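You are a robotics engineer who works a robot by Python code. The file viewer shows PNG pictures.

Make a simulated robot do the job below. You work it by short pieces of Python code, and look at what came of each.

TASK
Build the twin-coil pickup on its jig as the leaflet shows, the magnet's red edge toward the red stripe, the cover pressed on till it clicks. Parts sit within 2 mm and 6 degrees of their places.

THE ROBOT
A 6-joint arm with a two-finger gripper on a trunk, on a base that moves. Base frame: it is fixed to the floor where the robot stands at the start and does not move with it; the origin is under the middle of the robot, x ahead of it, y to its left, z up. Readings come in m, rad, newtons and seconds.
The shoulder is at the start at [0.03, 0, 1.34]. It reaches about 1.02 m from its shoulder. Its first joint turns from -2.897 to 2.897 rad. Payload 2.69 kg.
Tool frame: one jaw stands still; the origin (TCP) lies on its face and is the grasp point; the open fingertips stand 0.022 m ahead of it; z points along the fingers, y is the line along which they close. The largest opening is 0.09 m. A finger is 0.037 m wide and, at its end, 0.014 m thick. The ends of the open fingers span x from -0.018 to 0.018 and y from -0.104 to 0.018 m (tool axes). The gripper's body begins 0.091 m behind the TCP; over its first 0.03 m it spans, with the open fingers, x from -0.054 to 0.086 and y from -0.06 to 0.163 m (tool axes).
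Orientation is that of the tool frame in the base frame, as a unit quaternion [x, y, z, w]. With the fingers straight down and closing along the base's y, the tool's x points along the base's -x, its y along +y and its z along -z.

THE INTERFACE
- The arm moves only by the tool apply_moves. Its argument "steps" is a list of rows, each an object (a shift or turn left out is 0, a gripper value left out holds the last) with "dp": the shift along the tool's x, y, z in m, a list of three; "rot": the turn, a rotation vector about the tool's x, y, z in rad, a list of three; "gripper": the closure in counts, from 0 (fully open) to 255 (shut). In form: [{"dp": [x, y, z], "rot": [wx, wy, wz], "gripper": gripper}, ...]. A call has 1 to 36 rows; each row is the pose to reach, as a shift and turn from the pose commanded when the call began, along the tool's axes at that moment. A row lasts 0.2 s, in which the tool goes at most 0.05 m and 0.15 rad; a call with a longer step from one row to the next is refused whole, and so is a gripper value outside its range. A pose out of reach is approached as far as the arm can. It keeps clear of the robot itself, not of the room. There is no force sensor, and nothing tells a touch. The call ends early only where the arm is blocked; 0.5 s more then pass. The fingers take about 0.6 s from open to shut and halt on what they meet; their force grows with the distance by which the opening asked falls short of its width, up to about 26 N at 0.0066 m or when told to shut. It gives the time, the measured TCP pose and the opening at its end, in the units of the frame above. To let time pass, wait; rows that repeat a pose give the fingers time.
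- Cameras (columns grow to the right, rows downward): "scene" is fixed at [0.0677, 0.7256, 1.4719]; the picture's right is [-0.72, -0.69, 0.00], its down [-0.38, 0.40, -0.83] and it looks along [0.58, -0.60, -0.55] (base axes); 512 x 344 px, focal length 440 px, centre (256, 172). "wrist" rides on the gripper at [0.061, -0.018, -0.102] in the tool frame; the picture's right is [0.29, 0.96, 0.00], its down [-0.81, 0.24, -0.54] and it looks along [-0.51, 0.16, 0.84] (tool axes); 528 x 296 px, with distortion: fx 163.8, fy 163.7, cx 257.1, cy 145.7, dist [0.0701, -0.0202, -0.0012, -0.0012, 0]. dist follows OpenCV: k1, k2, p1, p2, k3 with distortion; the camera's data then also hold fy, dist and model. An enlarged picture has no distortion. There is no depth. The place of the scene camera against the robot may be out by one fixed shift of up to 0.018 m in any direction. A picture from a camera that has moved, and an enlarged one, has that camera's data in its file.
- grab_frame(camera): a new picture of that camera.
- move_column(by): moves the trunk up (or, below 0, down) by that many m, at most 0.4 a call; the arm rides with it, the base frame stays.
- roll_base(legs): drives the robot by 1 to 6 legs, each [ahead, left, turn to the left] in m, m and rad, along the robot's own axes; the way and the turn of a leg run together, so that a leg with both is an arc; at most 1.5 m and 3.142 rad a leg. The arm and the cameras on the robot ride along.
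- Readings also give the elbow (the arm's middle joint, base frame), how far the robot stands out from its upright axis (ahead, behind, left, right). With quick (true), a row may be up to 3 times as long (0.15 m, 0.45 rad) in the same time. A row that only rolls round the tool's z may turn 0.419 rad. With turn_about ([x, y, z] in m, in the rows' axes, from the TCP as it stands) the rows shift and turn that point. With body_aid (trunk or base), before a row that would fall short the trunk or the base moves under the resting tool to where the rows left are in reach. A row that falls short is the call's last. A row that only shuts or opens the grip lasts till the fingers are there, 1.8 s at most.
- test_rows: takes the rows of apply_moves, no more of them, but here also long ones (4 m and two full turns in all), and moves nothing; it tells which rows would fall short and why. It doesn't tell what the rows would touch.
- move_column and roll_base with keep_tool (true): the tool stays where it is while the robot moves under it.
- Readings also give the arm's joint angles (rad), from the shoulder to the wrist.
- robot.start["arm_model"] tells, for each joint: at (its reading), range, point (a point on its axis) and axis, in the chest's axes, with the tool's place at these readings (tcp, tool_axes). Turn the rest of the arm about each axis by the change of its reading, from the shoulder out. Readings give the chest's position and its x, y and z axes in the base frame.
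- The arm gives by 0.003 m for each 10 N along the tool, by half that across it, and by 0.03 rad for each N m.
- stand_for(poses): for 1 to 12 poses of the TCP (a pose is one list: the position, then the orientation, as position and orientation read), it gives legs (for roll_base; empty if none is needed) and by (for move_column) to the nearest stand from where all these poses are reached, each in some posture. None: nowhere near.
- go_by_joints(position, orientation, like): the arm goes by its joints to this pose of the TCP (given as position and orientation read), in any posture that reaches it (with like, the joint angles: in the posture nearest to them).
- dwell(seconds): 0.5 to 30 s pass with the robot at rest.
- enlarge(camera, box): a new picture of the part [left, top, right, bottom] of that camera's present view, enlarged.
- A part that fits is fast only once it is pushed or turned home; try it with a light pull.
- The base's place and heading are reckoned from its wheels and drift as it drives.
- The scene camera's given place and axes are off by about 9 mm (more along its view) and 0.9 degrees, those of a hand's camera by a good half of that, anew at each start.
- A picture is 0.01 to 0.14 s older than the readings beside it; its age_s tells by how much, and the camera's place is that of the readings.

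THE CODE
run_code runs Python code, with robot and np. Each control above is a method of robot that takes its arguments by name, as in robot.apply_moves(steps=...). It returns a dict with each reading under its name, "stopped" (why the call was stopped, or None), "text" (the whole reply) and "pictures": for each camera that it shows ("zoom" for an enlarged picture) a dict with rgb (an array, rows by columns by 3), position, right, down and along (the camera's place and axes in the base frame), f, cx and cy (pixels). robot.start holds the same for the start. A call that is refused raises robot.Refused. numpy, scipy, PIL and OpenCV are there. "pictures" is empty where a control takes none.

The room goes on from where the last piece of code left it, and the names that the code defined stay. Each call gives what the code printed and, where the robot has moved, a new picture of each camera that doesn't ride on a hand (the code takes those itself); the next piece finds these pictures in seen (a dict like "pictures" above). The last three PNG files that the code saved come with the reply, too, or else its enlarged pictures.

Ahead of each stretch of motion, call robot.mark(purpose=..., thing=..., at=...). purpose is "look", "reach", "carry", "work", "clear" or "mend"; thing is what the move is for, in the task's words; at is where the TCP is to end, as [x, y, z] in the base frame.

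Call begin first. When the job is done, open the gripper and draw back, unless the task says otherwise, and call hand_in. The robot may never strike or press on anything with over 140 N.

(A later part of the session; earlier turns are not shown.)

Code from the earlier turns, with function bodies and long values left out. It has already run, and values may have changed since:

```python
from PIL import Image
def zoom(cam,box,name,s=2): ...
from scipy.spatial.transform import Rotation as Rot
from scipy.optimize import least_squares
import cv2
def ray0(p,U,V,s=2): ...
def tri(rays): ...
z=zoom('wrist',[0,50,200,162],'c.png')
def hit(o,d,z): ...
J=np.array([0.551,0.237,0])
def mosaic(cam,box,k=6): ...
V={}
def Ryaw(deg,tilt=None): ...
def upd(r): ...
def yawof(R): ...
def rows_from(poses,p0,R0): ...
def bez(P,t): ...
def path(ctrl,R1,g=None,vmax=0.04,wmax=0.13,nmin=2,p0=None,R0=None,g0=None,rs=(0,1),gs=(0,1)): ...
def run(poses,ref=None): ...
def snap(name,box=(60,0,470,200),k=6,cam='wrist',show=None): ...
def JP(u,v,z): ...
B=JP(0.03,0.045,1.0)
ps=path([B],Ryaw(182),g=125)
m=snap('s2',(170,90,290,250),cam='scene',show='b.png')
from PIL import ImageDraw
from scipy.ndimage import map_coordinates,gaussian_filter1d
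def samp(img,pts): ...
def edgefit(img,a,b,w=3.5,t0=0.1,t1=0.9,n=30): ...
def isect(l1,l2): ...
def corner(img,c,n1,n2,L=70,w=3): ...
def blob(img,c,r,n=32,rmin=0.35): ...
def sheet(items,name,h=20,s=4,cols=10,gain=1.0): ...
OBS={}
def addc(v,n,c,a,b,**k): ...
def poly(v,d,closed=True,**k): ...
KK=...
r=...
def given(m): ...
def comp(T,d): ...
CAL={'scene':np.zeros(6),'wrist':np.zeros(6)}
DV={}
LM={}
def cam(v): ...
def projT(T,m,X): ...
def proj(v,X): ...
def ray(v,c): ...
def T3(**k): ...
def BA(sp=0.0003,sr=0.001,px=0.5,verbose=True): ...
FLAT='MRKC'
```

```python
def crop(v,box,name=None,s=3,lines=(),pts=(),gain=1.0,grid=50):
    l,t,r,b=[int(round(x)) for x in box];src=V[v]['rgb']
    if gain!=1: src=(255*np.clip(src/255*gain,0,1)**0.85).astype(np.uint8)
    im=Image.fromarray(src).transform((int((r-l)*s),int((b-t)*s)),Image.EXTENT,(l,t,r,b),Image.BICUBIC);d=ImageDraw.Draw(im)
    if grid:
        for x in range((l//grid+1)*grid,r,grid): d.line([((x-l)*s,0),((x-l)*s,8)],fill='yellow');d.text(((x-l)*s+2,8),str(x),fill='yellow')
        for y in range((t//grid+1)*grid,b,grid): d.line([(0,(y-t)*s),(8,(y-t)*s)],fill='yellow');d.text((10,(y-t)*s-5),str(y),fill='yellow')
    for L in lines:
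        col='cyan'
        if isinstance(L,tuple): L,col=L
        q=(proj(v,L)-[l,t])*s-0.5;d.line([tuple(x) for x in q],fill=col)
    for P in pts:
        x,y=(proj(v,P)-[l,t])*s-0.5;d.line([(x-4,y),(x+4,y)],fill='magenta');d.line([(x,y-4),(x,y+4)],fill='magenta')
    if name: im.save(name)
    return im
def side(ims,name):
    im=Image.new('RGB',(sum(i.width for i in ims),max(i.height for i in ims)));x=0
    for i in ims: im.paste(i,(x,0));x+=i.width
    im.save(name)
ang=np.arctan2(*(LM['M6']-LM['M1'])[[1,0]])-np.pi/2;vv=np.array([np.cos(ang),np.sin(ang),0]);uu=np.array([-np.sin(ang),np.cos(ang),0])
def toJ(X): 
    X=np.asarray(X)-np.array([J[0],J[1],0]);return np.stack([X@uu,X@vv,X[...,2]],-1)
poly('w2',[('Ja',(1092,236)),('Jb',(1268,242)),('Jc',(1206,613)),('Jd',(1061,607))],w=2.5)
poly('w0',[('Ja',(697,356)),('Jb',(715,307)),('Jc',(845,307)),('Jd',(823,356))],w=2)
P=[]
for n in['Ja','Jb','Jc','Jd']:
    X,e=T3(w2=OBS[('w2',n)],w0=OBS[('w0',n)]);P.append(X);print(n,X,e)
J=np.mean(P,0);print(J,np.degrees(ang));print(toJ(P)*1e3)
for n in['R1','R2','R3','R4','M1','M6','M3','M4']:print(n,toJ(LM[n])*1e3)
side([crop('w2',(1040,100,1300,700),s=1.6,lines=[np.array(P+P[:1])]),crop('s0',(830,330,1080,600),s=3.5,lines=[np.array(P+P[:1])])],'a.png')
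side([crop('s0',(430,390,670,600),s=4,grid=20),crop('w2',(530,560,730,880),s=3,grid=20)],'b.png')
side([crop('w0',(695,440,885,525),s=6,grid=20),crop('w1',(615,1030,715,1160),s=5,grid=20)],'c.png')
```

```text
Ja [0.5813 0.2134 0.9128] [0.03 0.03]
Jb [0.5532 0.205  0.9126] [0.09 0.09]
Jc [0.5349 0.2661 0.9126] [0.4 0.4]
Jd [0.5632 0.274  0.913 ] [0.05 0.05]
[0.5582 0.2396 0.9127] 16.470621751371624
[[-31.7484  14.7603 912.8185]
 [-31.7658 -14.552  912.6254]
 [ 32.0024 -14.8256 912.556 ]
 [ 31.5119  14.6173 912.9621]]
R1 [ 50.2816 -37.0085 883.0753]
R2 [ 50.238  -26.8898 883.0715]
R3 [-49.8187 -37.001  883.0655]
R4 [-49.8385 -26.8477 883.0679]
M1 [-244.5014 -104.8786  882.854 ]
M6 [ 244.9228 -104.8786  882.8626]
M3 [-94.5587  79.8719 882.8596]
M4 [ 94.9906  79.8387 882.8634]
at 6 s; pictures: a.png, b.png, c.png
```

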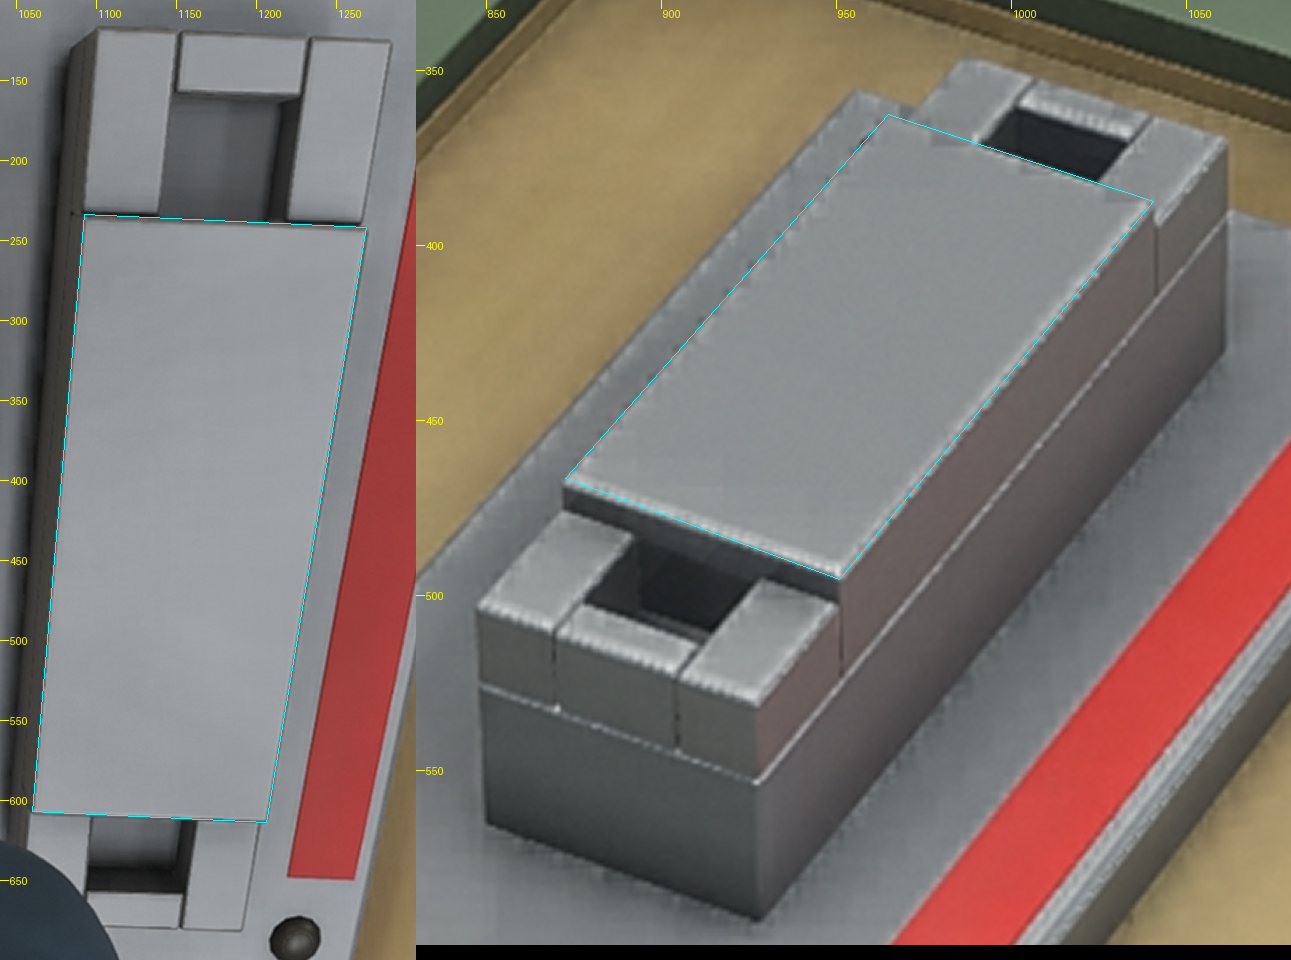

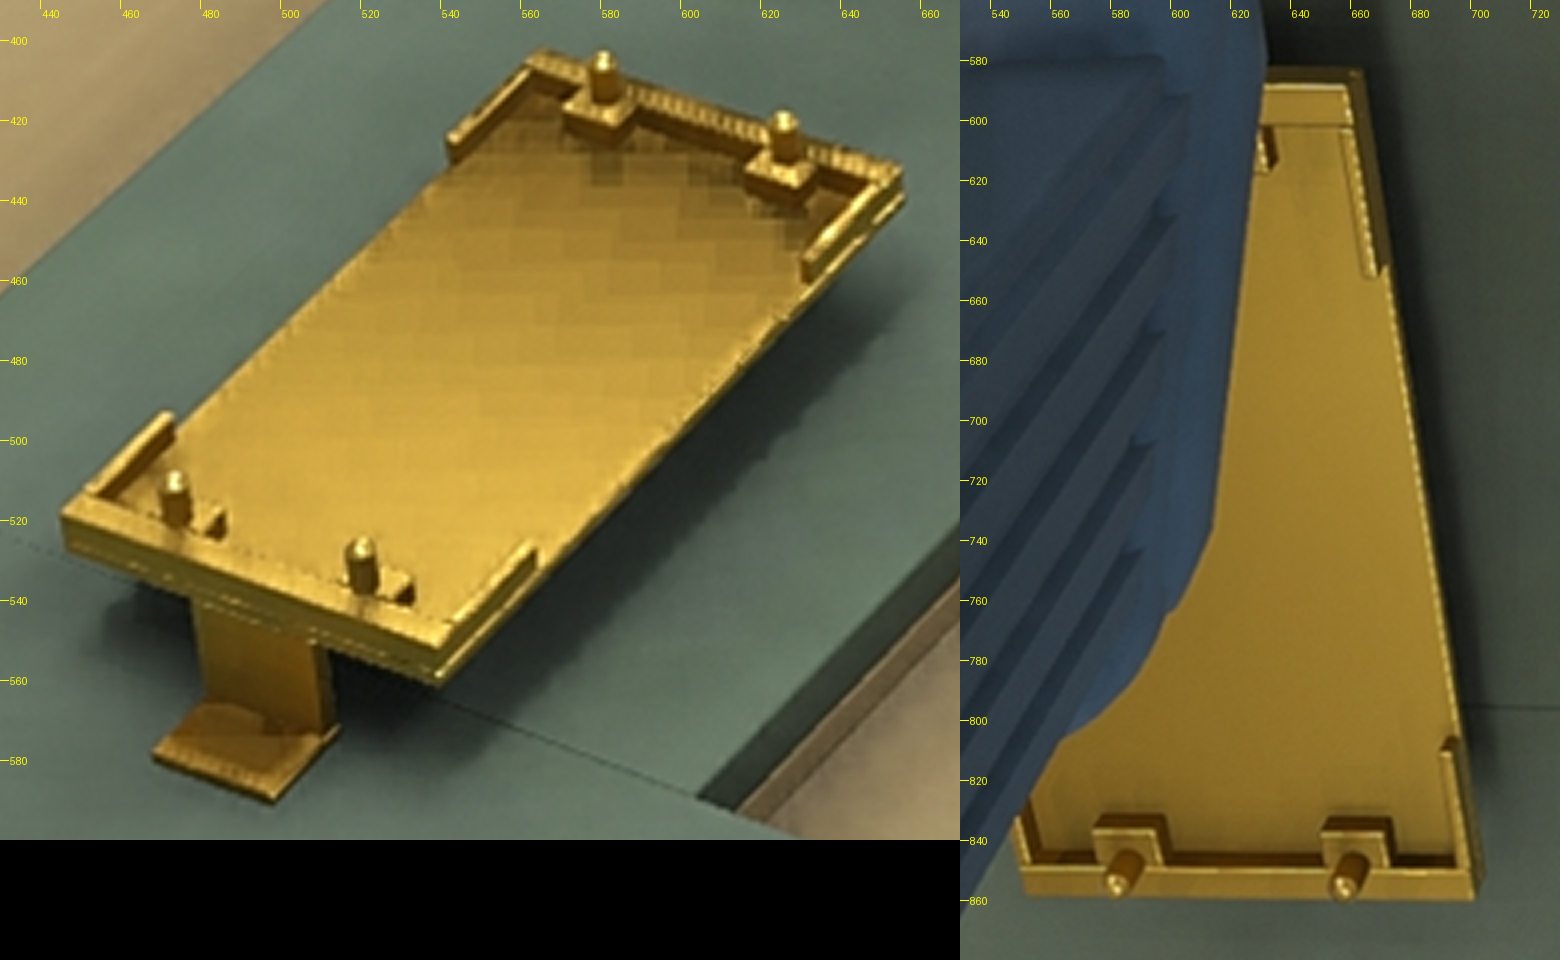

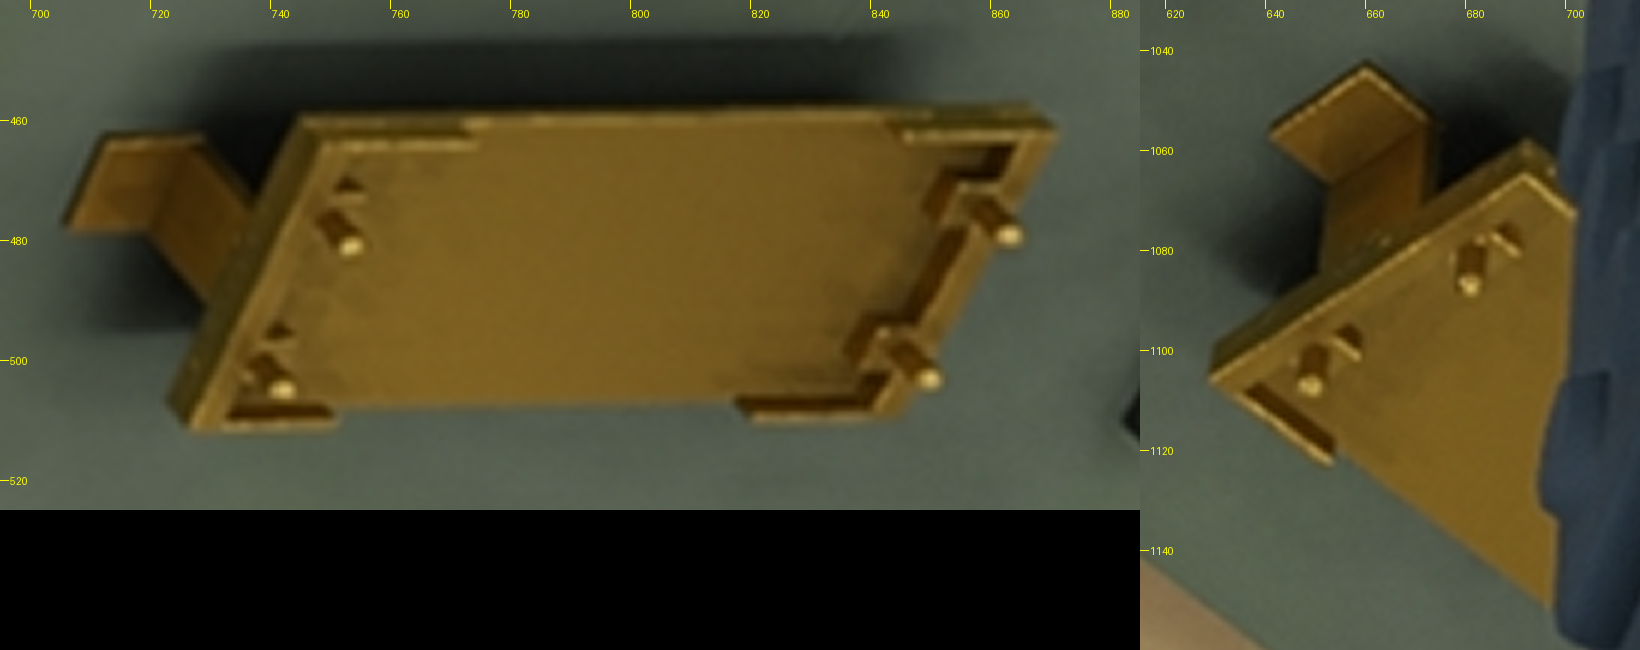

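```python
J=J+0.00021*uu+0.00002*vv
PP={'p++':T3(s0=(473.75,509.5),w2=(582.3,855.7),w0=(850.2,503.2)),'p+-':T3(s0=(520.5,525.75),w2=(658.7,856.3),w0=(863.3,479.3)),
'p-+':T3(s0=(580.75,404.5),w0=(742.3,505),w1=(649,1107.4)),'p--':T3(s0=(626.25,419.5),w0=(753.5,481),w1=(681,1087.4)),
'c++':T3(s0=(445.5,518.25),w2=(552.3,858.7),w0=(844.8,510)),'c+-':T3(s0=(539.25,552.5),w2=(701.7,860),w0=(871.3,461.7)),
'c-+':T3(s0=(565.25,402),w0=(726.7,512),w1=(629,1106)),'c--':T3(s0=(655.5,432),w0=(748.7,463.8),w1=(692.2,1064.6),w2=(660.3,588.7)),
'f-+':T3(w0=(705.7,478),w1=(641,1057)),'f--':T3(w0=(712.5,463.3),w1=(660.6,1043.6))}
for k,(X,e) in PP.items(): print(k,toJ(X)*1e3,e)
for c in[(468,578),(498.5,588.75)]: print(toJ(hit(*ray('s0',c),0.8841))*1e3)
for c in[(1151,156),(1229,160),(1140,234),(1219,237),(1096,657),(1153,659),(1099,117),(1284,126),(1192,681)]: print(c,toJ(hit(*ray('w2',c),0.9098))*1e3)
side([crop('s2',(100,240,400,640),s=2.5,grid=20,gain=1.4),crop('w2',(400,440,680,940),s=2,grid=20,gain=1.8)],'a.png')
```

```text
p++ [100.7214 124.3559 903.4694] [0.19 0.12 0.1 ]
p+- [100.1925 105.9867 903.4758] [0.25 0.23 0.14]
p-+ [ 39.1767 125.9167 903.3474] [0.2  0.14 0.07]
p-- [ 38.7458 107.4982 903.3795] [0.11 0.21 0.14]
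c++ [104.6096 133.6669 899.2119] [0.08 0.12 0.11]
c+- [103.8278  96.8057 898.9106] [0.08 0.13 0.13]
c-+ [ 36.1363 135.25   899.1417] [0.04 0.07 0.03]
c-- [ 35.219   98.3337 898.9676] [0.07 0.15 0.14 0.21]
f-+ [ 30.0866 124.8679 881.5927] [0.02 0.02]
f-- [ 28.78   112.0511 882.9686] [0.11 0.11]
[111.7292 121.1463 884.1   ]
[111.3013 109.2134 884.1   ]
(1151, 156) [-43.0601   6.2187 909.8   ]
(1229, 160) [-43.0321  -6.5061 909.8   ]
(1140, 234) [-32.3021   6.599  909.8   ]
(1219, 237) [-32.3989  -6.7288 909.8   ]
(1096, 657) [ 42.7441   5.9916 909.8   ]
(1153, 659) [ 42.7344  -5.9612 909.8   ]
(1099, 117) [-47.7987  15.1847 909.8   ]
(1284, 126) [-47.819  -14.4983 909.8   ]
(1192, 681) [ 47.3283 -14.8935 909.8   ]
at 6 s; pictures: a.png
```

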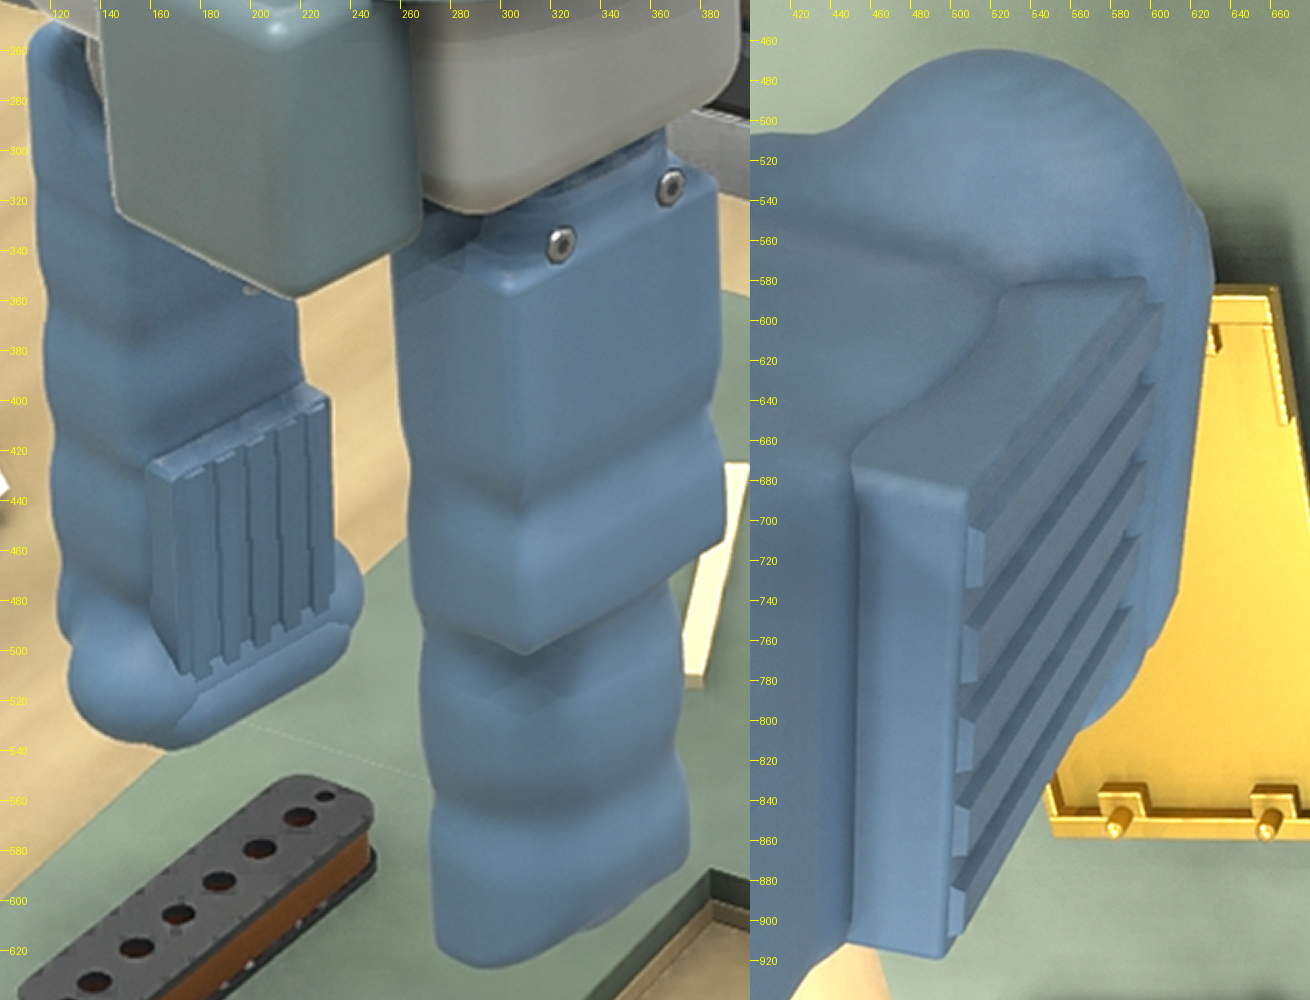

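```python
def toolT(v):
    m=V[v];return m['p'],m['R']
def toT(v,X):
    p,R=toolT(v);return (np.asarray(X)-p)@R
for n,a,b in[('back-x',(168,430.4),(497.5,919)),('back+x',(231.6,398.4),(508,685)),('front+x',(234,476),(596.5,579.5)),('rib5b',(226.8,403.6),(517,721)),('rib5f',(229.2,485.2),(606,601)),('rib1b',(178.4,428.4),(506.5,897)),('rib1f',(181.2,511.6),(590.5,751)),('tip+',(238,488.8),(632,575)),('tip-',(178.8,519.2),(614,735))]:
    X,e=T3(s2=a,w2=b);print(n,toT('w2',X)*1e3,e)
o,R=cam('w2');print('cam in tool',toT('w2',o)*1e3)
# fixed pad corners on plane y=0
for n,c in[('pad tip +x',(1003,631)),('finger tip +x',(1015,620)),('pad back +x',(1025,920)),('pad back -x',(925,1158))]:
    o,d=ray('w2',c);ot=toT('w2',o);dt=d@V['w2']['R']
    print(n,'y=0',(ot+dt*(0-ot[1])/dt[1])*1e3,'x=18',(ot+dt*(0.018*(1 if '+x' in n else -1)-ot[0])/dt[0])*1e3)
def fromT(v,X):
    p,R=toolT(v);return p+np.asarray(X)@R.T
bx=lambda x,y0,y1,z:np.array([[-x,y0,z],[x,y0,z],[x,y1,z],[-x,y1,z],[-x,y0,z]])
Ls=[fromT('w2',bx(0.018,0,0.014,0.022)),(fromT('w2',bx(0.018,0,0.014,0.0)),'yellow')]
side([crop('s2',(100,380,420,660),s=2.5,grid=20,gain=1.4,lines=Ls),crop('w2',(880,560,1200,1200),s=1.5,grid=20,gain=1.8,lines=Ls)],'a.png')
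```

```text
back-x [-13.0116 -44.2344 -19.9223] [0.3 0.3]
back+x [ 14.0537 -44.3056 -19.5054] [0.11 0.11]
front+x [ 13.8789 -45.8139  10.661 ] [0.11 0.11]
rib5b [ 10.7779 -43.2004 -19.5872] [0.03 0.03]
rib5f [ 10.8473 -45.0001  12.4266] [0.11 0.11]
rib1b [ -9.7918 -43.2758 -19.7519] [0.04 0.04]
rib1f [-10.0143 -45.1021  12.4656] [0.04 0.04]
tip+ [ 13.6617 -43.3633  14.7308] [0.37 0.37]
tip- [-10.0107 -44.6274  16.0739] [1.47 1.47]
cam in tool [  59.791   -14.3793 -101.7546]
pad tip +x y=0 [23.8655  0.      3.2191] x=18 [18.      2.3477 20.358 ]
finger tip +x y=0 [27.4516  0.     -2.8947] x=18 [18.      4.2025 25.9984]
pad back +x y=0 [ 23.7926  -0.     -50.1724] x=18 [ 18.       2.3138 -41.8721]
pad back -x y=0 [ -1.3722   0.     -49.3105] x=18 [-18.       3.9091 -35.0531]
at 6 s; pictures: a.png
```

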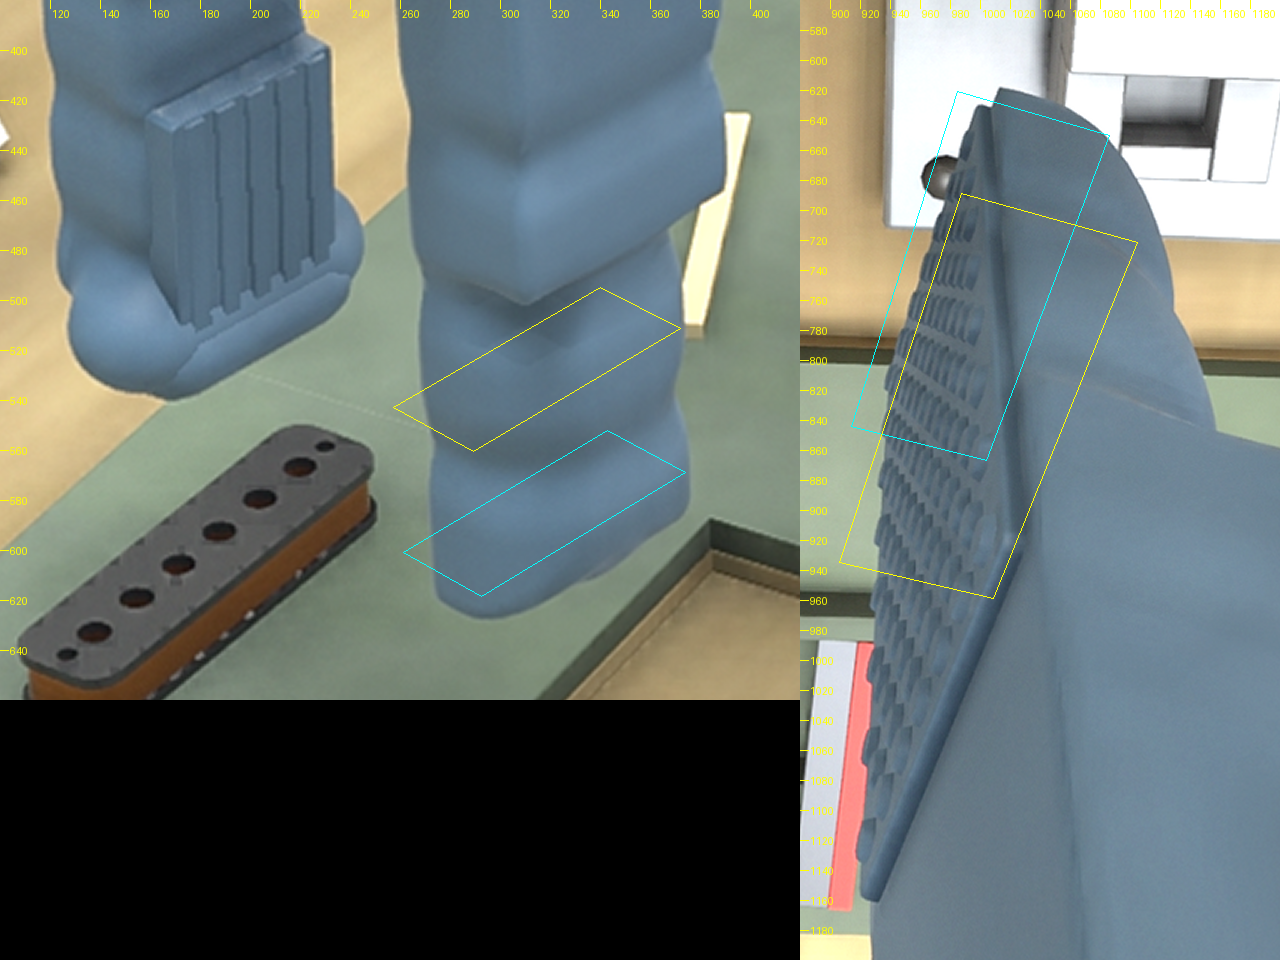

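```python
V['wz']=dict(z,cam='wrist',p=V['w0']['p'],R=V['w0']['R'],w=0.0901)
def camT():  # wrist camera in the tool frame
    m=V['w2'];o,R=comp(given(m),CAL['wrist']);return toT('w2',o),m['R'].T@R
def rayT(v,c):
    m=V[v];o,R=camT();d=R@np.array([(c[0]-m['cx'])/m['f'],(c[1]-m['cy'])/m['f'],1]);return o,d/np.linalg.norm(d)
def projTool(v,X): return projT(camT(),V[v],X)
def hitT(v,c,ax,val):
    o,d=rayT(v,c);return o+d*(val-o[ax])/d[ax]
for v,l in[('wz',[(573/2,316/2),(612/2,549/2),(584/2,190/2)]),('w1',[(247,675),(243,910),(328,571)]),('w2',[(508,685),(497.5,919),(596.5,579.5)])]:
    q=[hitT(v,c,0,x)*1e3 for c,x in zip(l,[0.01405,-0.013,0.0139])];d=q[2]-q[0]
    print(v,V[v]['w'],*q,np.degrees(np.arctan2(d[1],d[2])),np.linalg.norm(d))
Image.fromarray(robot.enlarge(camera='wrist',box=[0,0,528,296])['pictures']['zoom']['rgb']).resize((1056,592),Image.LANCZOS).save('a.png')
```

```text
wz 0.0901 [ 14.05   -70.9295 -27.2759] [-13.     -71.7341 -26.2765] [ 13.9    -87.5748  -0.6659] -32.02694438506467 31.38761165780455
w1 0.0508 [ 14.05   -47.8053 -19.8427] [-13.     -47.6048 -19.8364] [ 13.9    -50.7927   8.577 ] -6.000755191756948 28.576670766210555
w2 0.0455 [ 14.05   -44.4994 -19.6558] [-13.     -44.3024 -19.9548] [ 13.9    -46.0989  10.1152] -3.075297841568126 29.814313936028405
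at 6 s; pictures: a.png
```

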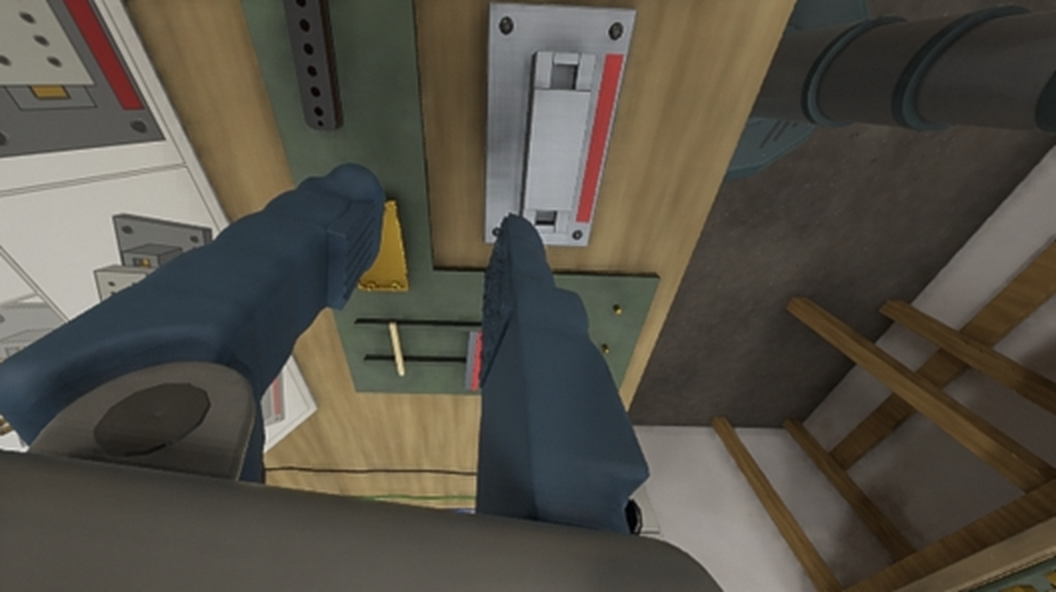

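```python
def sphfit(obs,x0):
    rs=[]
    for v,pts,tv in obs:
        for c in pts:
            o,d=ray(v,c);rs.append((toT(tv,o),d@V[tv]['R']))
    return rs
# silhouettes of the moving tip's two round ends (opening 45.5 mm)
w2p=[(400+(x-750)/2,440+y/2) for x,y in[(880,97),(920,66),(990,49),(1060,59),(1120,96),(1160,148)]]
s2p=[(100+x/2.5,240+y/2.5) for x,y in[(335,541),(355,562),(363,592),(355,620)]]
s2m=[(100+x/2.5,240+y/2.5) for x,y in[(74,650),(69,680),(80,715),(105,737),(135,743)]]
w2m=[(400+(x-750)/2,440+y/2) for x,y in[(1146,655),(1128,690),(1100,720),(1080,732)]]
rp=sphfit([('w2',w2p,'w2'),('s2',s2p,'w2')],0);rm=sphfit([('w2',w2m,'w2'),('s2',s2m,'w2')],0)
def f(x):
    return np.array([np.linalg.norm(np.cross(np.array([x[0],x[2],x[3]])-o,d))-x[4] for o,d in rp]+[np.linalg.norm(np.cross(np.array([x[1],x[2],x[3]])-o,d))-x[4] for o,d in rm])*1e3
s=least_squares(f,[0.011,-0.011,-0.052,0.015,0.008],x_scale=1e-3);print(s.x*1e3,np.round(s.fun,2))
side([crop('s1',(100,540,320,790),s=3.5,grid=20,gain=1.6),crop('w2',(900,590,1160,860),s=3.2,grid=20,gain=2.2)],'a.png')
```

```text
[ 13.779  -12.8856 -54.1068  14.4951   9.2257] [ 0.16  0.2   0.17  0.23  0.06 -0.2  -0.53 -0.13  0.06 -0.16  0.23  0.19  0.2   0.13 -0.14 -0.08  0.05 -0.04 -0.42]
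at 6 s; pictures: a.png
```

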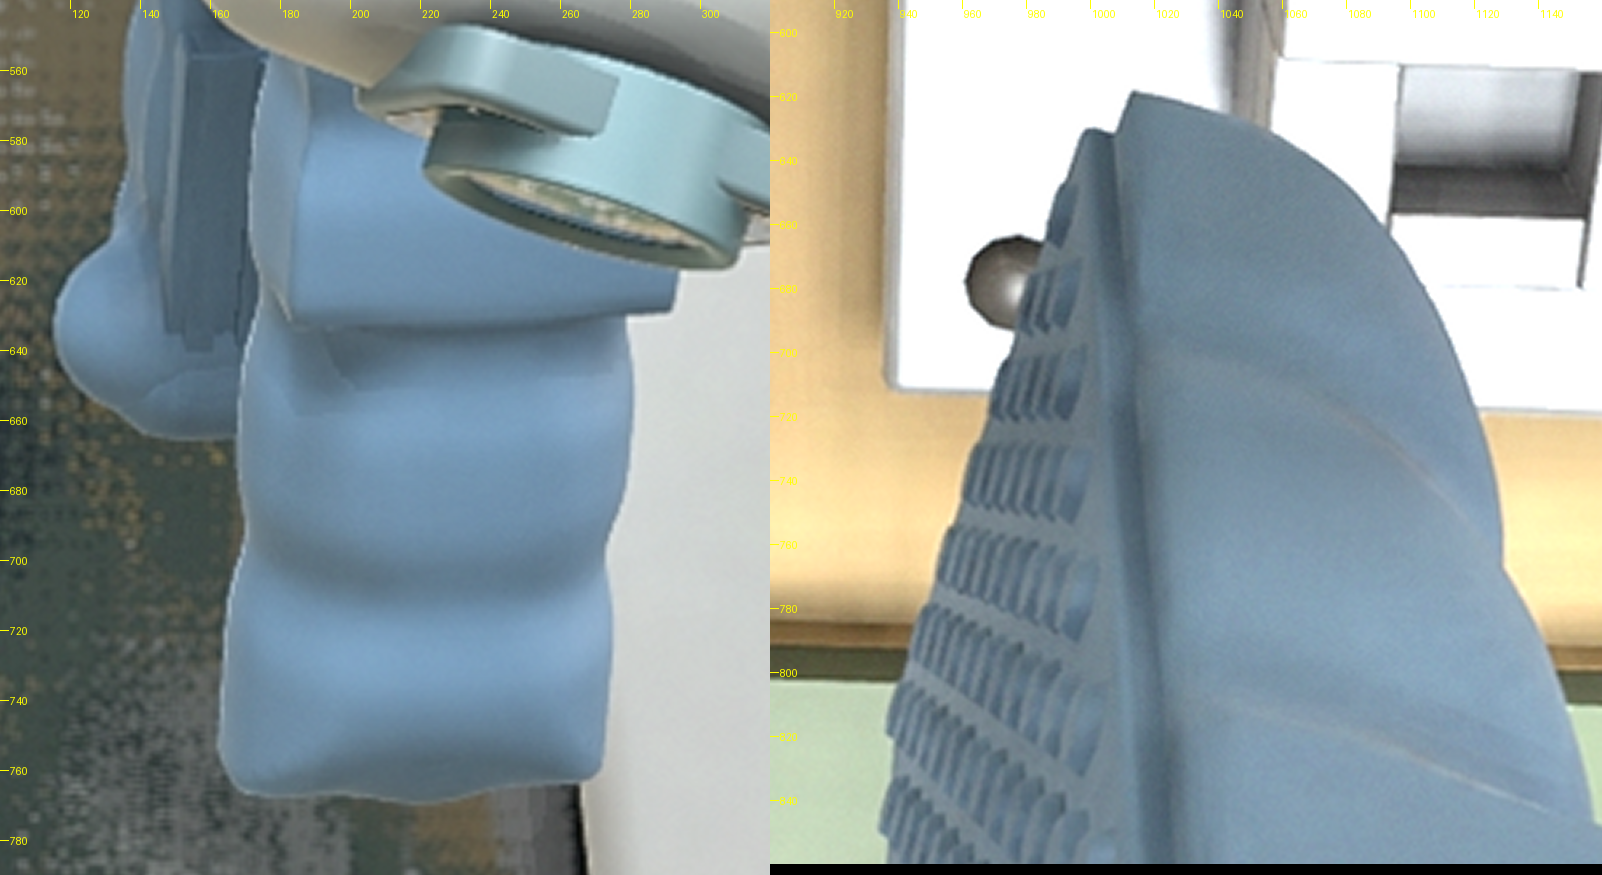

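```python
for v,tv,c in[('s1','w1',(175,767)),('s1','w1',(220,769)),('s1','w1',(265,763)),('s2','w2',(296,627)),('s2','w2',(335,612)),('s2','w2',(370,590)),('s2','w2',(274,612))]:
    o,d=ray(v,c);o=toT(tv,o);d=d@V[tv]['R']
    print(v,c,d,*[np.round((o+d*(y-o[1])/d[1])*1e3,1) for y in(0.003,0.010,0.017)])
for v,tv,c in[('s1','w1',(155,665)),('s2','w2',(168,539)),('s2','w2',(200,525))]:
    o,d=ray(v,c);o=toT(tv,o);d=d@V[tv]['R']
    print(v,c,d,*[np.round((o+d*(y-o[1])/d[1])*1e3,1) for y in(-0.046,-0.052,-0.058)])
for c in[(1013,618),(999,630),(1060,633),(1090,658),(1115,705),(1129,765)]:
    print(c,*[np.round(hitT('w2',c,0,x)*1e3,1) for x in(0.0185,0.015)])
```

```text
s1 (175, 767) [ 0.1912 -0.8635  0.4667] [-11.9   3.   31.4] [-13.5  10.   27.7] [-15.   17.   23.9]
s1 (220, 769) [ 0.2076 -0.8598  0.4664] [ 3.2  3.  33. ] [ 1.5 10.  29.2] [-0.2 17.  25.4]
s1 (265, 763) [ 0.2239 -0.8573  0.4635] [18.1  3.  31.6] [16.3 10.  27.8] [14.5 17.  24. ]
s2 (296, 627) [ 0.5427 -0.5962  0.5916] [-6.8  3.  36.6] [-13.2  10.   29.7] [-19.6  17.   22.7]
s2 (335, 612) [ 0.5556 -0.5881  0.5877] [10.5  3.  40.1] [ 3.8 10.  33.1] [-2.8 17.  26.1]
s2 (370, 590) [ 0.5685 -0.582   0.5814] [26.5  3.  40. ] [19.7 10.  33. ] [12.9 17.  26. ]
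s2 (274, 612) [ 0.5393 -0.6042  0.5866] [-15.7   3.   25.9] [-22.   10.   19.1] [-28.2  17.   12.3]
s1 (155, 665) [ 0.1852 -0.882   0.4332] [-10.3 -46.   18.3] [ -9.  -52.   21.2] [ -7.8 -58.   24.2]
s2 (168, 539) [ 0.5221 -0.6417  0.5618] [-15.6 -46.   20.7] [-10.7 -52.   26. ] [ -5.9 -58.   31.2]
s2 (200, 525) [ 0.5331 -0.6357  0.5583] [ -1.8 -46.   22.2] [  3.2 -52.   27.5] [  8.2 -58.   32.8]
(1013, 618) [18.5  3.5 24.7] [15.   5.  35.4]
(999, 630) [18.5  1.3 18.5] [15.   2.7 28.7]
(1060, 633) [18.5 10.  24.1] [15.  12.1 34.8]
(1090, 658) [18.5 13.6 17.8] [15. 16. 28.]
(1115, 705) [18.5 15.3  4.3] [15.  17.8 13.3]
(1129, 765) [ 18.5  14.8 -11. ] [15.  17.3 -3.3]
at 6 s; pictures: none, as the robot has not moved
```

```python
FG=np.array([0.0004,0.0010,0.0255])   # fixed jaw: middle of its tip's inner edge, tool frame
def dirs(a):
    a=np.radians(a);return np.array([-np.sin(a),np.cos(a),0]),np.array([np.cos(a),np.sin(a),0])
PC=np.mean([PP[k][0] for k in('p++','p+-','p-+','p--')],0);PYAW=np.degrees(ang)+1.43
pu,pv=dirs(PYAW);Rg=Ryaw(180+PYAW)
tip=PC-pv*(0.01845+0.002);tip[2]=0.918
tgt=tip-Rg@FG;print(tgt)
r=run(path([np.r_[tgt[:2],0.99],tgt],Rg,vmax=0.03))
m=snap('w3',(110,0,420,215));m=snap('s3',(135,150,235,250),cam='scene')
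crop('w3',(0,0,V['w3']['rgb'].shape[1],1260),'a.png',s=0.85,grid=100,gain=1.2);crop('s3',(0,0,600,600),'b.png',s=1.5)
```

```text
[0.6309 0.334  0.9435]
t 7.7 rows 6 pos [0.6297 0.3331 0.9423] yaw 197.82 err mm [-1.2  -0.86 -1.2 ] deg [-0.07 -0.09 -0.08] w 0.0455 g 125 stopped None
at 8 s; pictures: scene, a.png, b.png
```

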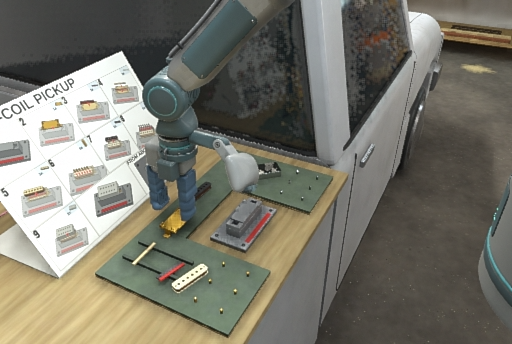

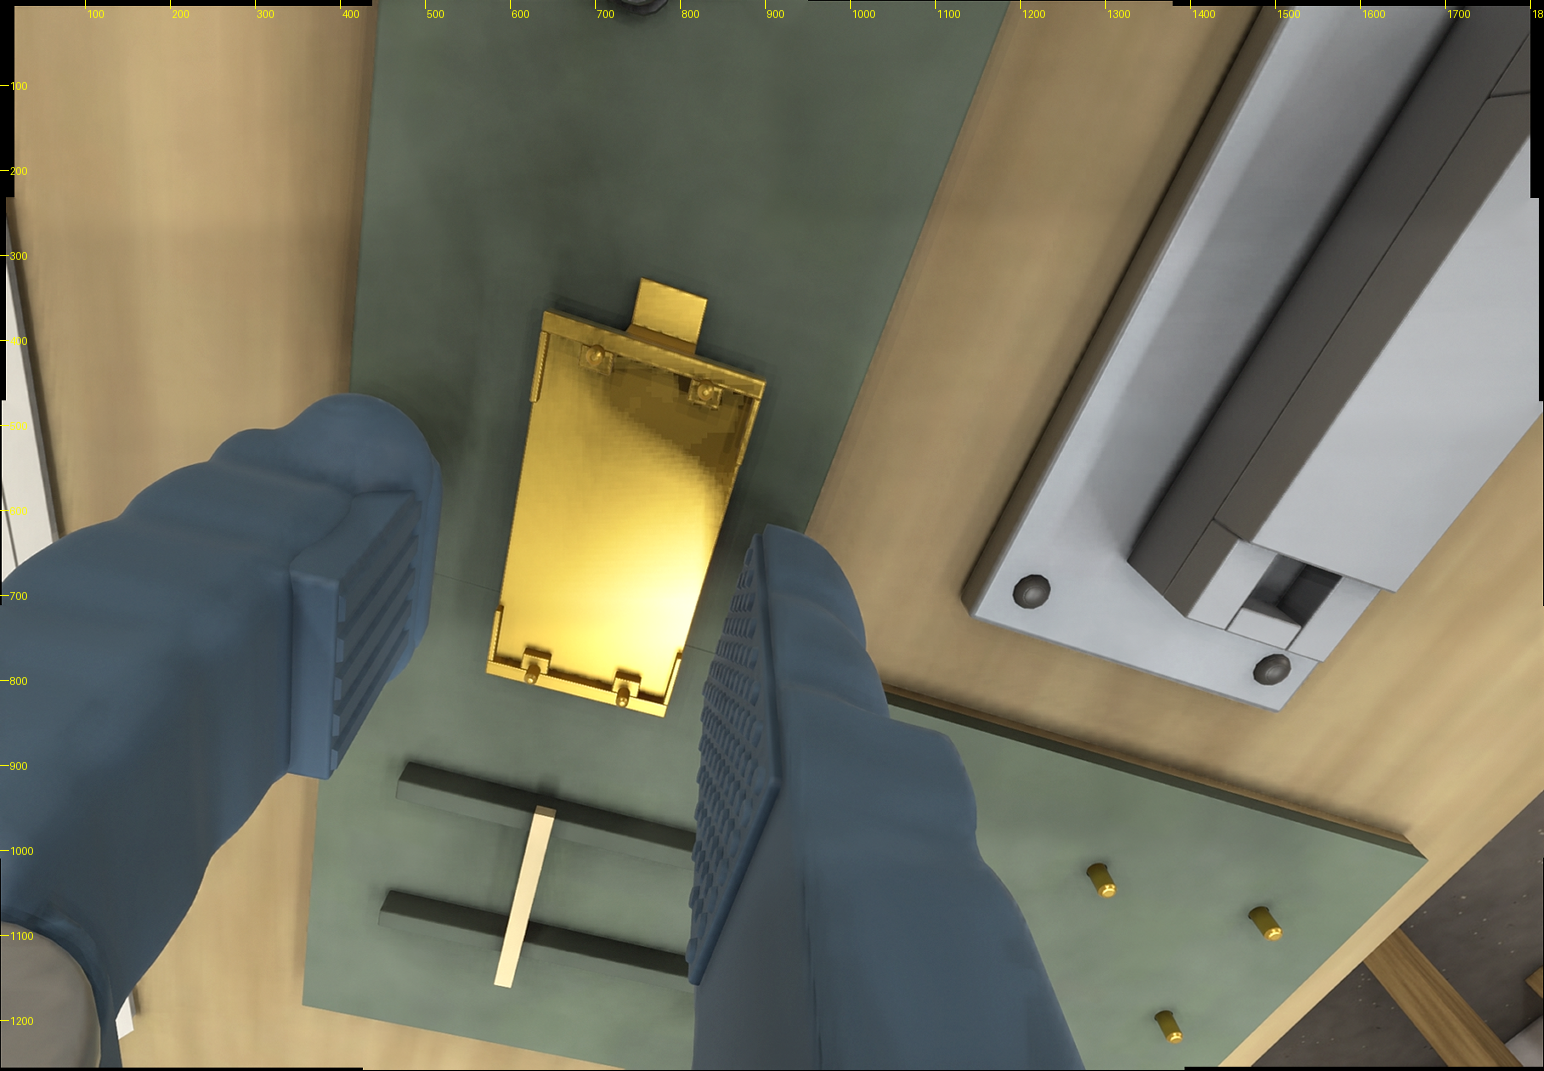

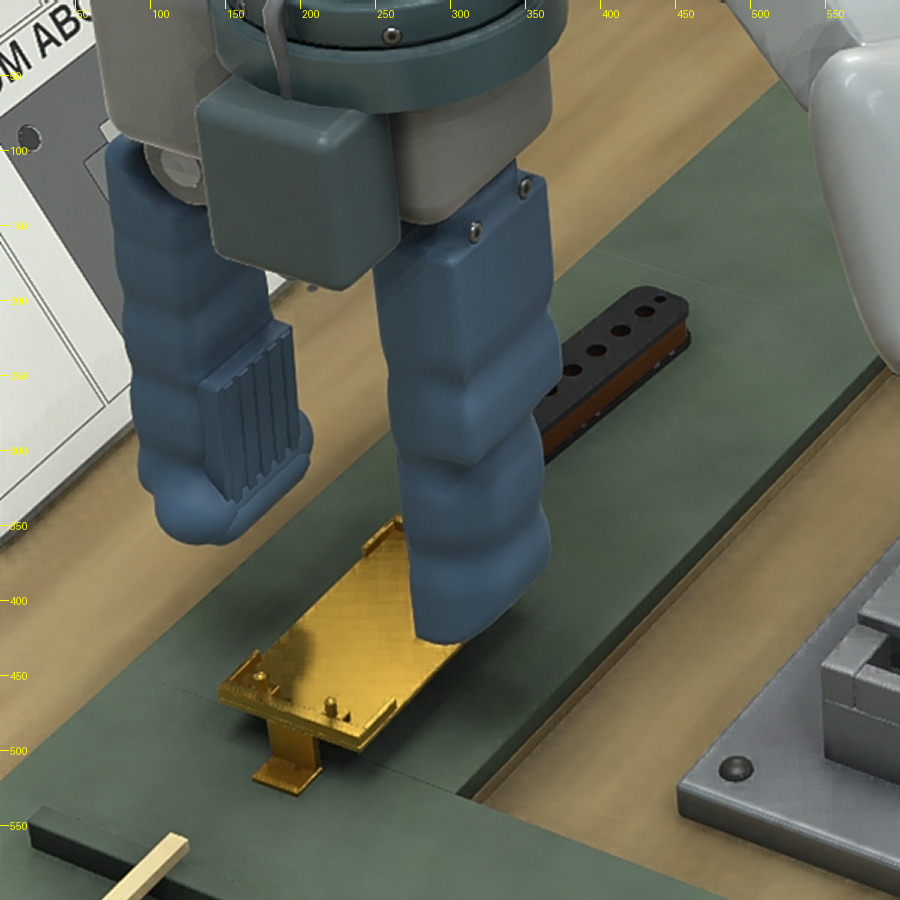

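```python
# freeze a world model in the jig's frame (nominal mat size), z0 = mat top
Z0=0.88286
def W(u,v,h): return np.array([J[0],J[1],Z0])+(np.asarray(u)[...,None]*uu+np.asarray(v)[...,None]*vv+np.asarray(h)[...,None]*np.array([0,0,1.]))*1e-3
def toW(X): return (toJ(X)-[0,0,Z0])*1e3
NOM={'M1':(-245,-105,0),'M2':(-95,-105,0),'M3':(-95,80,0),'M4':(95,80,0),'M5':(95,-105,0),'M6':(245,-105,0),'M7':(245,170,0),'M8':(-245,170,0),'R1':(50,-37,.2),'R2':(50,-27,.2),'R3':(-50,-37,.2),'R4':(-50,-27,.2)}
for n in NOM:
    if n in LM: print(n,np.round(toW(LM[n])-np.array(NOM[n])*[.99885,.99885,1],2))
def pnp(v,X,c,prior=True):
    m=V[v];T0=comp(given(m),CAL[m['cam']])
    s=least_squares(lambda d:np.r_[(projT(comp(T0,d),m,X)-c).ravel(),d[:3]/0.01,d[3:]/0.02],np.zeros(6),x_scale=1e-3,loss='soft_l1',f_scale=0.5);return s.x,s.fun[:-6]
for v in['s0','w0','w1','w2']:
    ns=[n for n in NOM if (v,n) in OBS];ex=[n for n in LM if n[0] in 'KCL' and (v,n) in OBS]
    X=[W(*NOM[n]) for n in ns]+[W(*(toW(LM[n])/.99885)) for n in ex]
    d,e=pnp(v,np.array(X),np.array([OBS[(v,n)] for n in ns+ex]));print(v,np.round(d[:3]*1e3,2),np.round(np.degrees(d[3:]),3),'rms',np.sqrt((e**2).mean()).round(2))
    if v=='s0':
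        T=comp(comp(given(V[v]),CAL['scene']),d);G=given(V[v]);CAL['scene']=np.r_[G[1].T@(T[0]-G[0]),Rot.from_matrix(G[1].T@T[1]).as_rotvec()]
    else: DV[v]=d
def loop(l): return [(l[i],l[(i+1)%len(l)]) for i in range(len(l))]
EDG={'mat':loop([W(*NOM['M%d'%i]) for i in range(1,9)]),'stripe':loop([W(*NOM[n]) for n in('R1','R2','R4','R3')])}
def fingermask(v):
    m=V[v]
    if 'mask' not in m:
        a=cv2.GaussianBlur(m['rgb'],(0,0),1.5).astype(float);k=((a[...,2]>1.22*a[...,0]+2)&(a[...,2]>a[...,1]*1.04))|(m['rgb'].max(2)==0)
        m['mask']=cv2.dilate(cv2.morphologyEx(k.astype(np.uint8),cv2.MORPH_OPEN,np.ones((3,3))),np.ones((13,13)))>0
    return m['mask']
def segsamples(segs,step=0.002,trim=0.04):
    P=[];D=[]
    for a,b in segs:
        L=np.linalg.norm(b-a);n=max(2,int(L/step));t=np.linspace(trim,1-trim,n);P.append(a+t[:,None]*(b-a));D.append(np.tile((b-a)/L,(n,1)))
    return np.concatenate(P),np.concatenate(D)
def profiles(v,T,P,D,w,mask=True):
    m=V[v];Y=(P-T[0])@T[1];q=projT(T,m,P);d=projT(T,m,P+D*1e-4)-q;d/=np.linalg.norm(d,axis=1)[:,None];n=np.c_[-d[:,1],d[:,0]]
    H,Wd=m['rgb'].shape[:2];ok=(Y[:,2]>0.02)&(q[:,0]>w+4)&(q[:,0]<Wd-w-4)&(q[:,1]>w+4)&(q[:,1]<H-w-4)
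    if mask: ok[ok]&=~fingermask(v)[q[ok,1].astype(int),q[ok,0].astype(int)]
    o=np.arange(-w,w+.01,0.25);b=q[ok][:,None]+o[None,:,None]*n[ok][:,None]
    pr=sum(np.sqrt(samp(m['rgb'],b+k*d[ok][:,None])+4) for k in(-1.2,0,1.2))/3
    g=np.linalg.norm(gaussian_filter1d(pr,3.2,axis=1,order=1),axis=2)*4
    return ok,q[ok],n[ok],o,g
def fitedges(v,Tf,x0,P,D,sig,w=14,mask=True,sched=(8,5,3,2,1.2,0.8,0.6),gmin=0.12):
    # Tf(x): camera pose against the model; soft nearest-edge fit with a prior sig on x-x0
    x=np.array(x0,float);m=V[v]
    for s in sched:
        ww=min(w,max(4,3*s));ok,q,n,o,g=profiles(v,Tf(x),P,D,ww,mask)
        pk=np.zeros_like(g);pk[:,1:-1]=(g[:,1:-1]>g[:,:-2])&(g[:,1:-1]>=g[:,2:])&(g[:,1:-1]>gmin)
        sc=pk*np.minimum(g,0.6)*np.exp(-o**2/(2*(1.5*s)**2));i=sc.argmax(1);r=np.arange(len(i));good=sc[r,i]>0.02
        i=np.clip(i,1,len(o)-2);den=g[r,i-1]-2*g[r,i]+g[r,i+1];off=o[i]+0.25*np.clip(.5*(g[r,i-1]-g[r,i+1])/np.where(den==0,-1,den),-1,1)
        tq=(q+off[:,None]*n)[good];nn=n[good];PP_=P[ok][good]
        def f(x):
            e=((projT(Tf(x),m,PP_)-tq)*nn).sum(1);return np.r_[np.sign(e)*s*np.sqrt(np.log1p((e/s)**2))/1.0,(x-x0)/sig]
        sol=least_squares(f,x,x_scale=1e-3,method='lm');x=sol.x
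    e=((projT(Tf(x),m,PP_)-tq)*nn).sum(1);sd=np.sqrt(np.diag(np.linalg.inv(sol.jac.T@sol.jac)))
    return x,dict(n=int(ok.sum()),inl=int((abs(e)<1).sum()),med=round(float(np.median(abs(e))),2),sd=np.round(sd*1e3,2))
def locate(v,keys=None,d0=None,**k):
    m=V[v];T0=comp(given(m),CAL['wrist']);segs=sum([EDG[a] for a in (keys or EDG)],[]);P,D=segsamples(segs)
    x,info=fitedges(v,lambda d:comp(T0,d),np.zeros(6) if d0 is None else d0,P,D,np.r_[[0.002]*3,[0.004]*3],**k);DV[v]=x
    p,R=truetool(v);print(v,'true-read mm',np.round((p-m['p'])*1e3,2),'deg',np.round(np.degrees(Rot.from_matrix(R@m['R'].T).as_rotvec()),2),info)
def truetool(v):
    o,R=cam(v);ot,Rt=camT();Rr=R@Rt.T;return o-Rr@ot,Rr
for v in['w0','w1','w2']: locate(v,d0=DV[v],sched=(1.5,1,.7,.6))
locate('w3')
def allines(keys=None): return [np.array(s) for a in (keys or EDG) for s in EDG[a]]
crop('w3',(300,0,1800,1260),'a.png',s=1,grid=100,gain=1.2,lines=allines(),pts=[PP[k][0] for k in PP])
```

```text
M1 [ 0.01 -0.02 -0.01]
M2 [ 0.12 -0.03 -0.  ]
M3 [ 0.12 -0.06 -0.  ]
M4 [-0.11 -0.09  0.  ]
M5 [-0.1   0.01 -0.01]
M6 [-0.01 -0.02  0.  ]
M7 [-0.1  -0.08 -0.01]
R1 [ 0.13 -0.07  0.02]
R2 [0.09 0.06 0.01]
R3 [-0.09 -0.06  0.01]
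R4 [-0.11  0.1   0.01]
s0 [-0.   -0.16 -1.12] [-0.001  0.002 -0.003] rms 0.15
w0 [-0.25  0.04 -0.74] [0.022 0.047 0.047] rms 0.34
w1 [-0.53 -0.17 -0.56] [-0.063 -0.062 -0.053] rms 0.11
w2 [0.37 0.05 0.07] [ 0.014 -0.02  -0.01 ] rms 0.22
w0 true-read mm [-1.84 -1.6   1.68] deg [-0.1  -0.03  0.03] {'n': 928, 'inl': 927, 'med': 0.07, 'sd': array([0.13, 0.21, 0.24, 0.35, 0.32, 0.18])}
w1 true-read mm [-0.18 -0.94  0.85] deg [-0.07 -0.09 -0.08] {'n': 610, 'inl': 610, 'med': 0.13, 'sd': array([0.1 , 0.16, 0.04, 0.38, 0.25, 0.21])}
w2 true-read mm [-0.33  0.01 -0.08] deg [-0.01 -0.02 -0.01] {'n': 480, 'inl': 476, 'med': 0.13, 'sd': array([0.09, 0.08, 0.04, 0.25, 0.28, 0.26])}
w3 true-read mm [0.7  1.42 1.4 ] deg [ 0.08 -0.02  0.15] {'n': 343, 'inl': 275, 'med': 0.09, 'sd': array([0.05, 0.09, 0.04, 0.35, 0.22, 0.22])}
at 8 s; pictures: a.png
```

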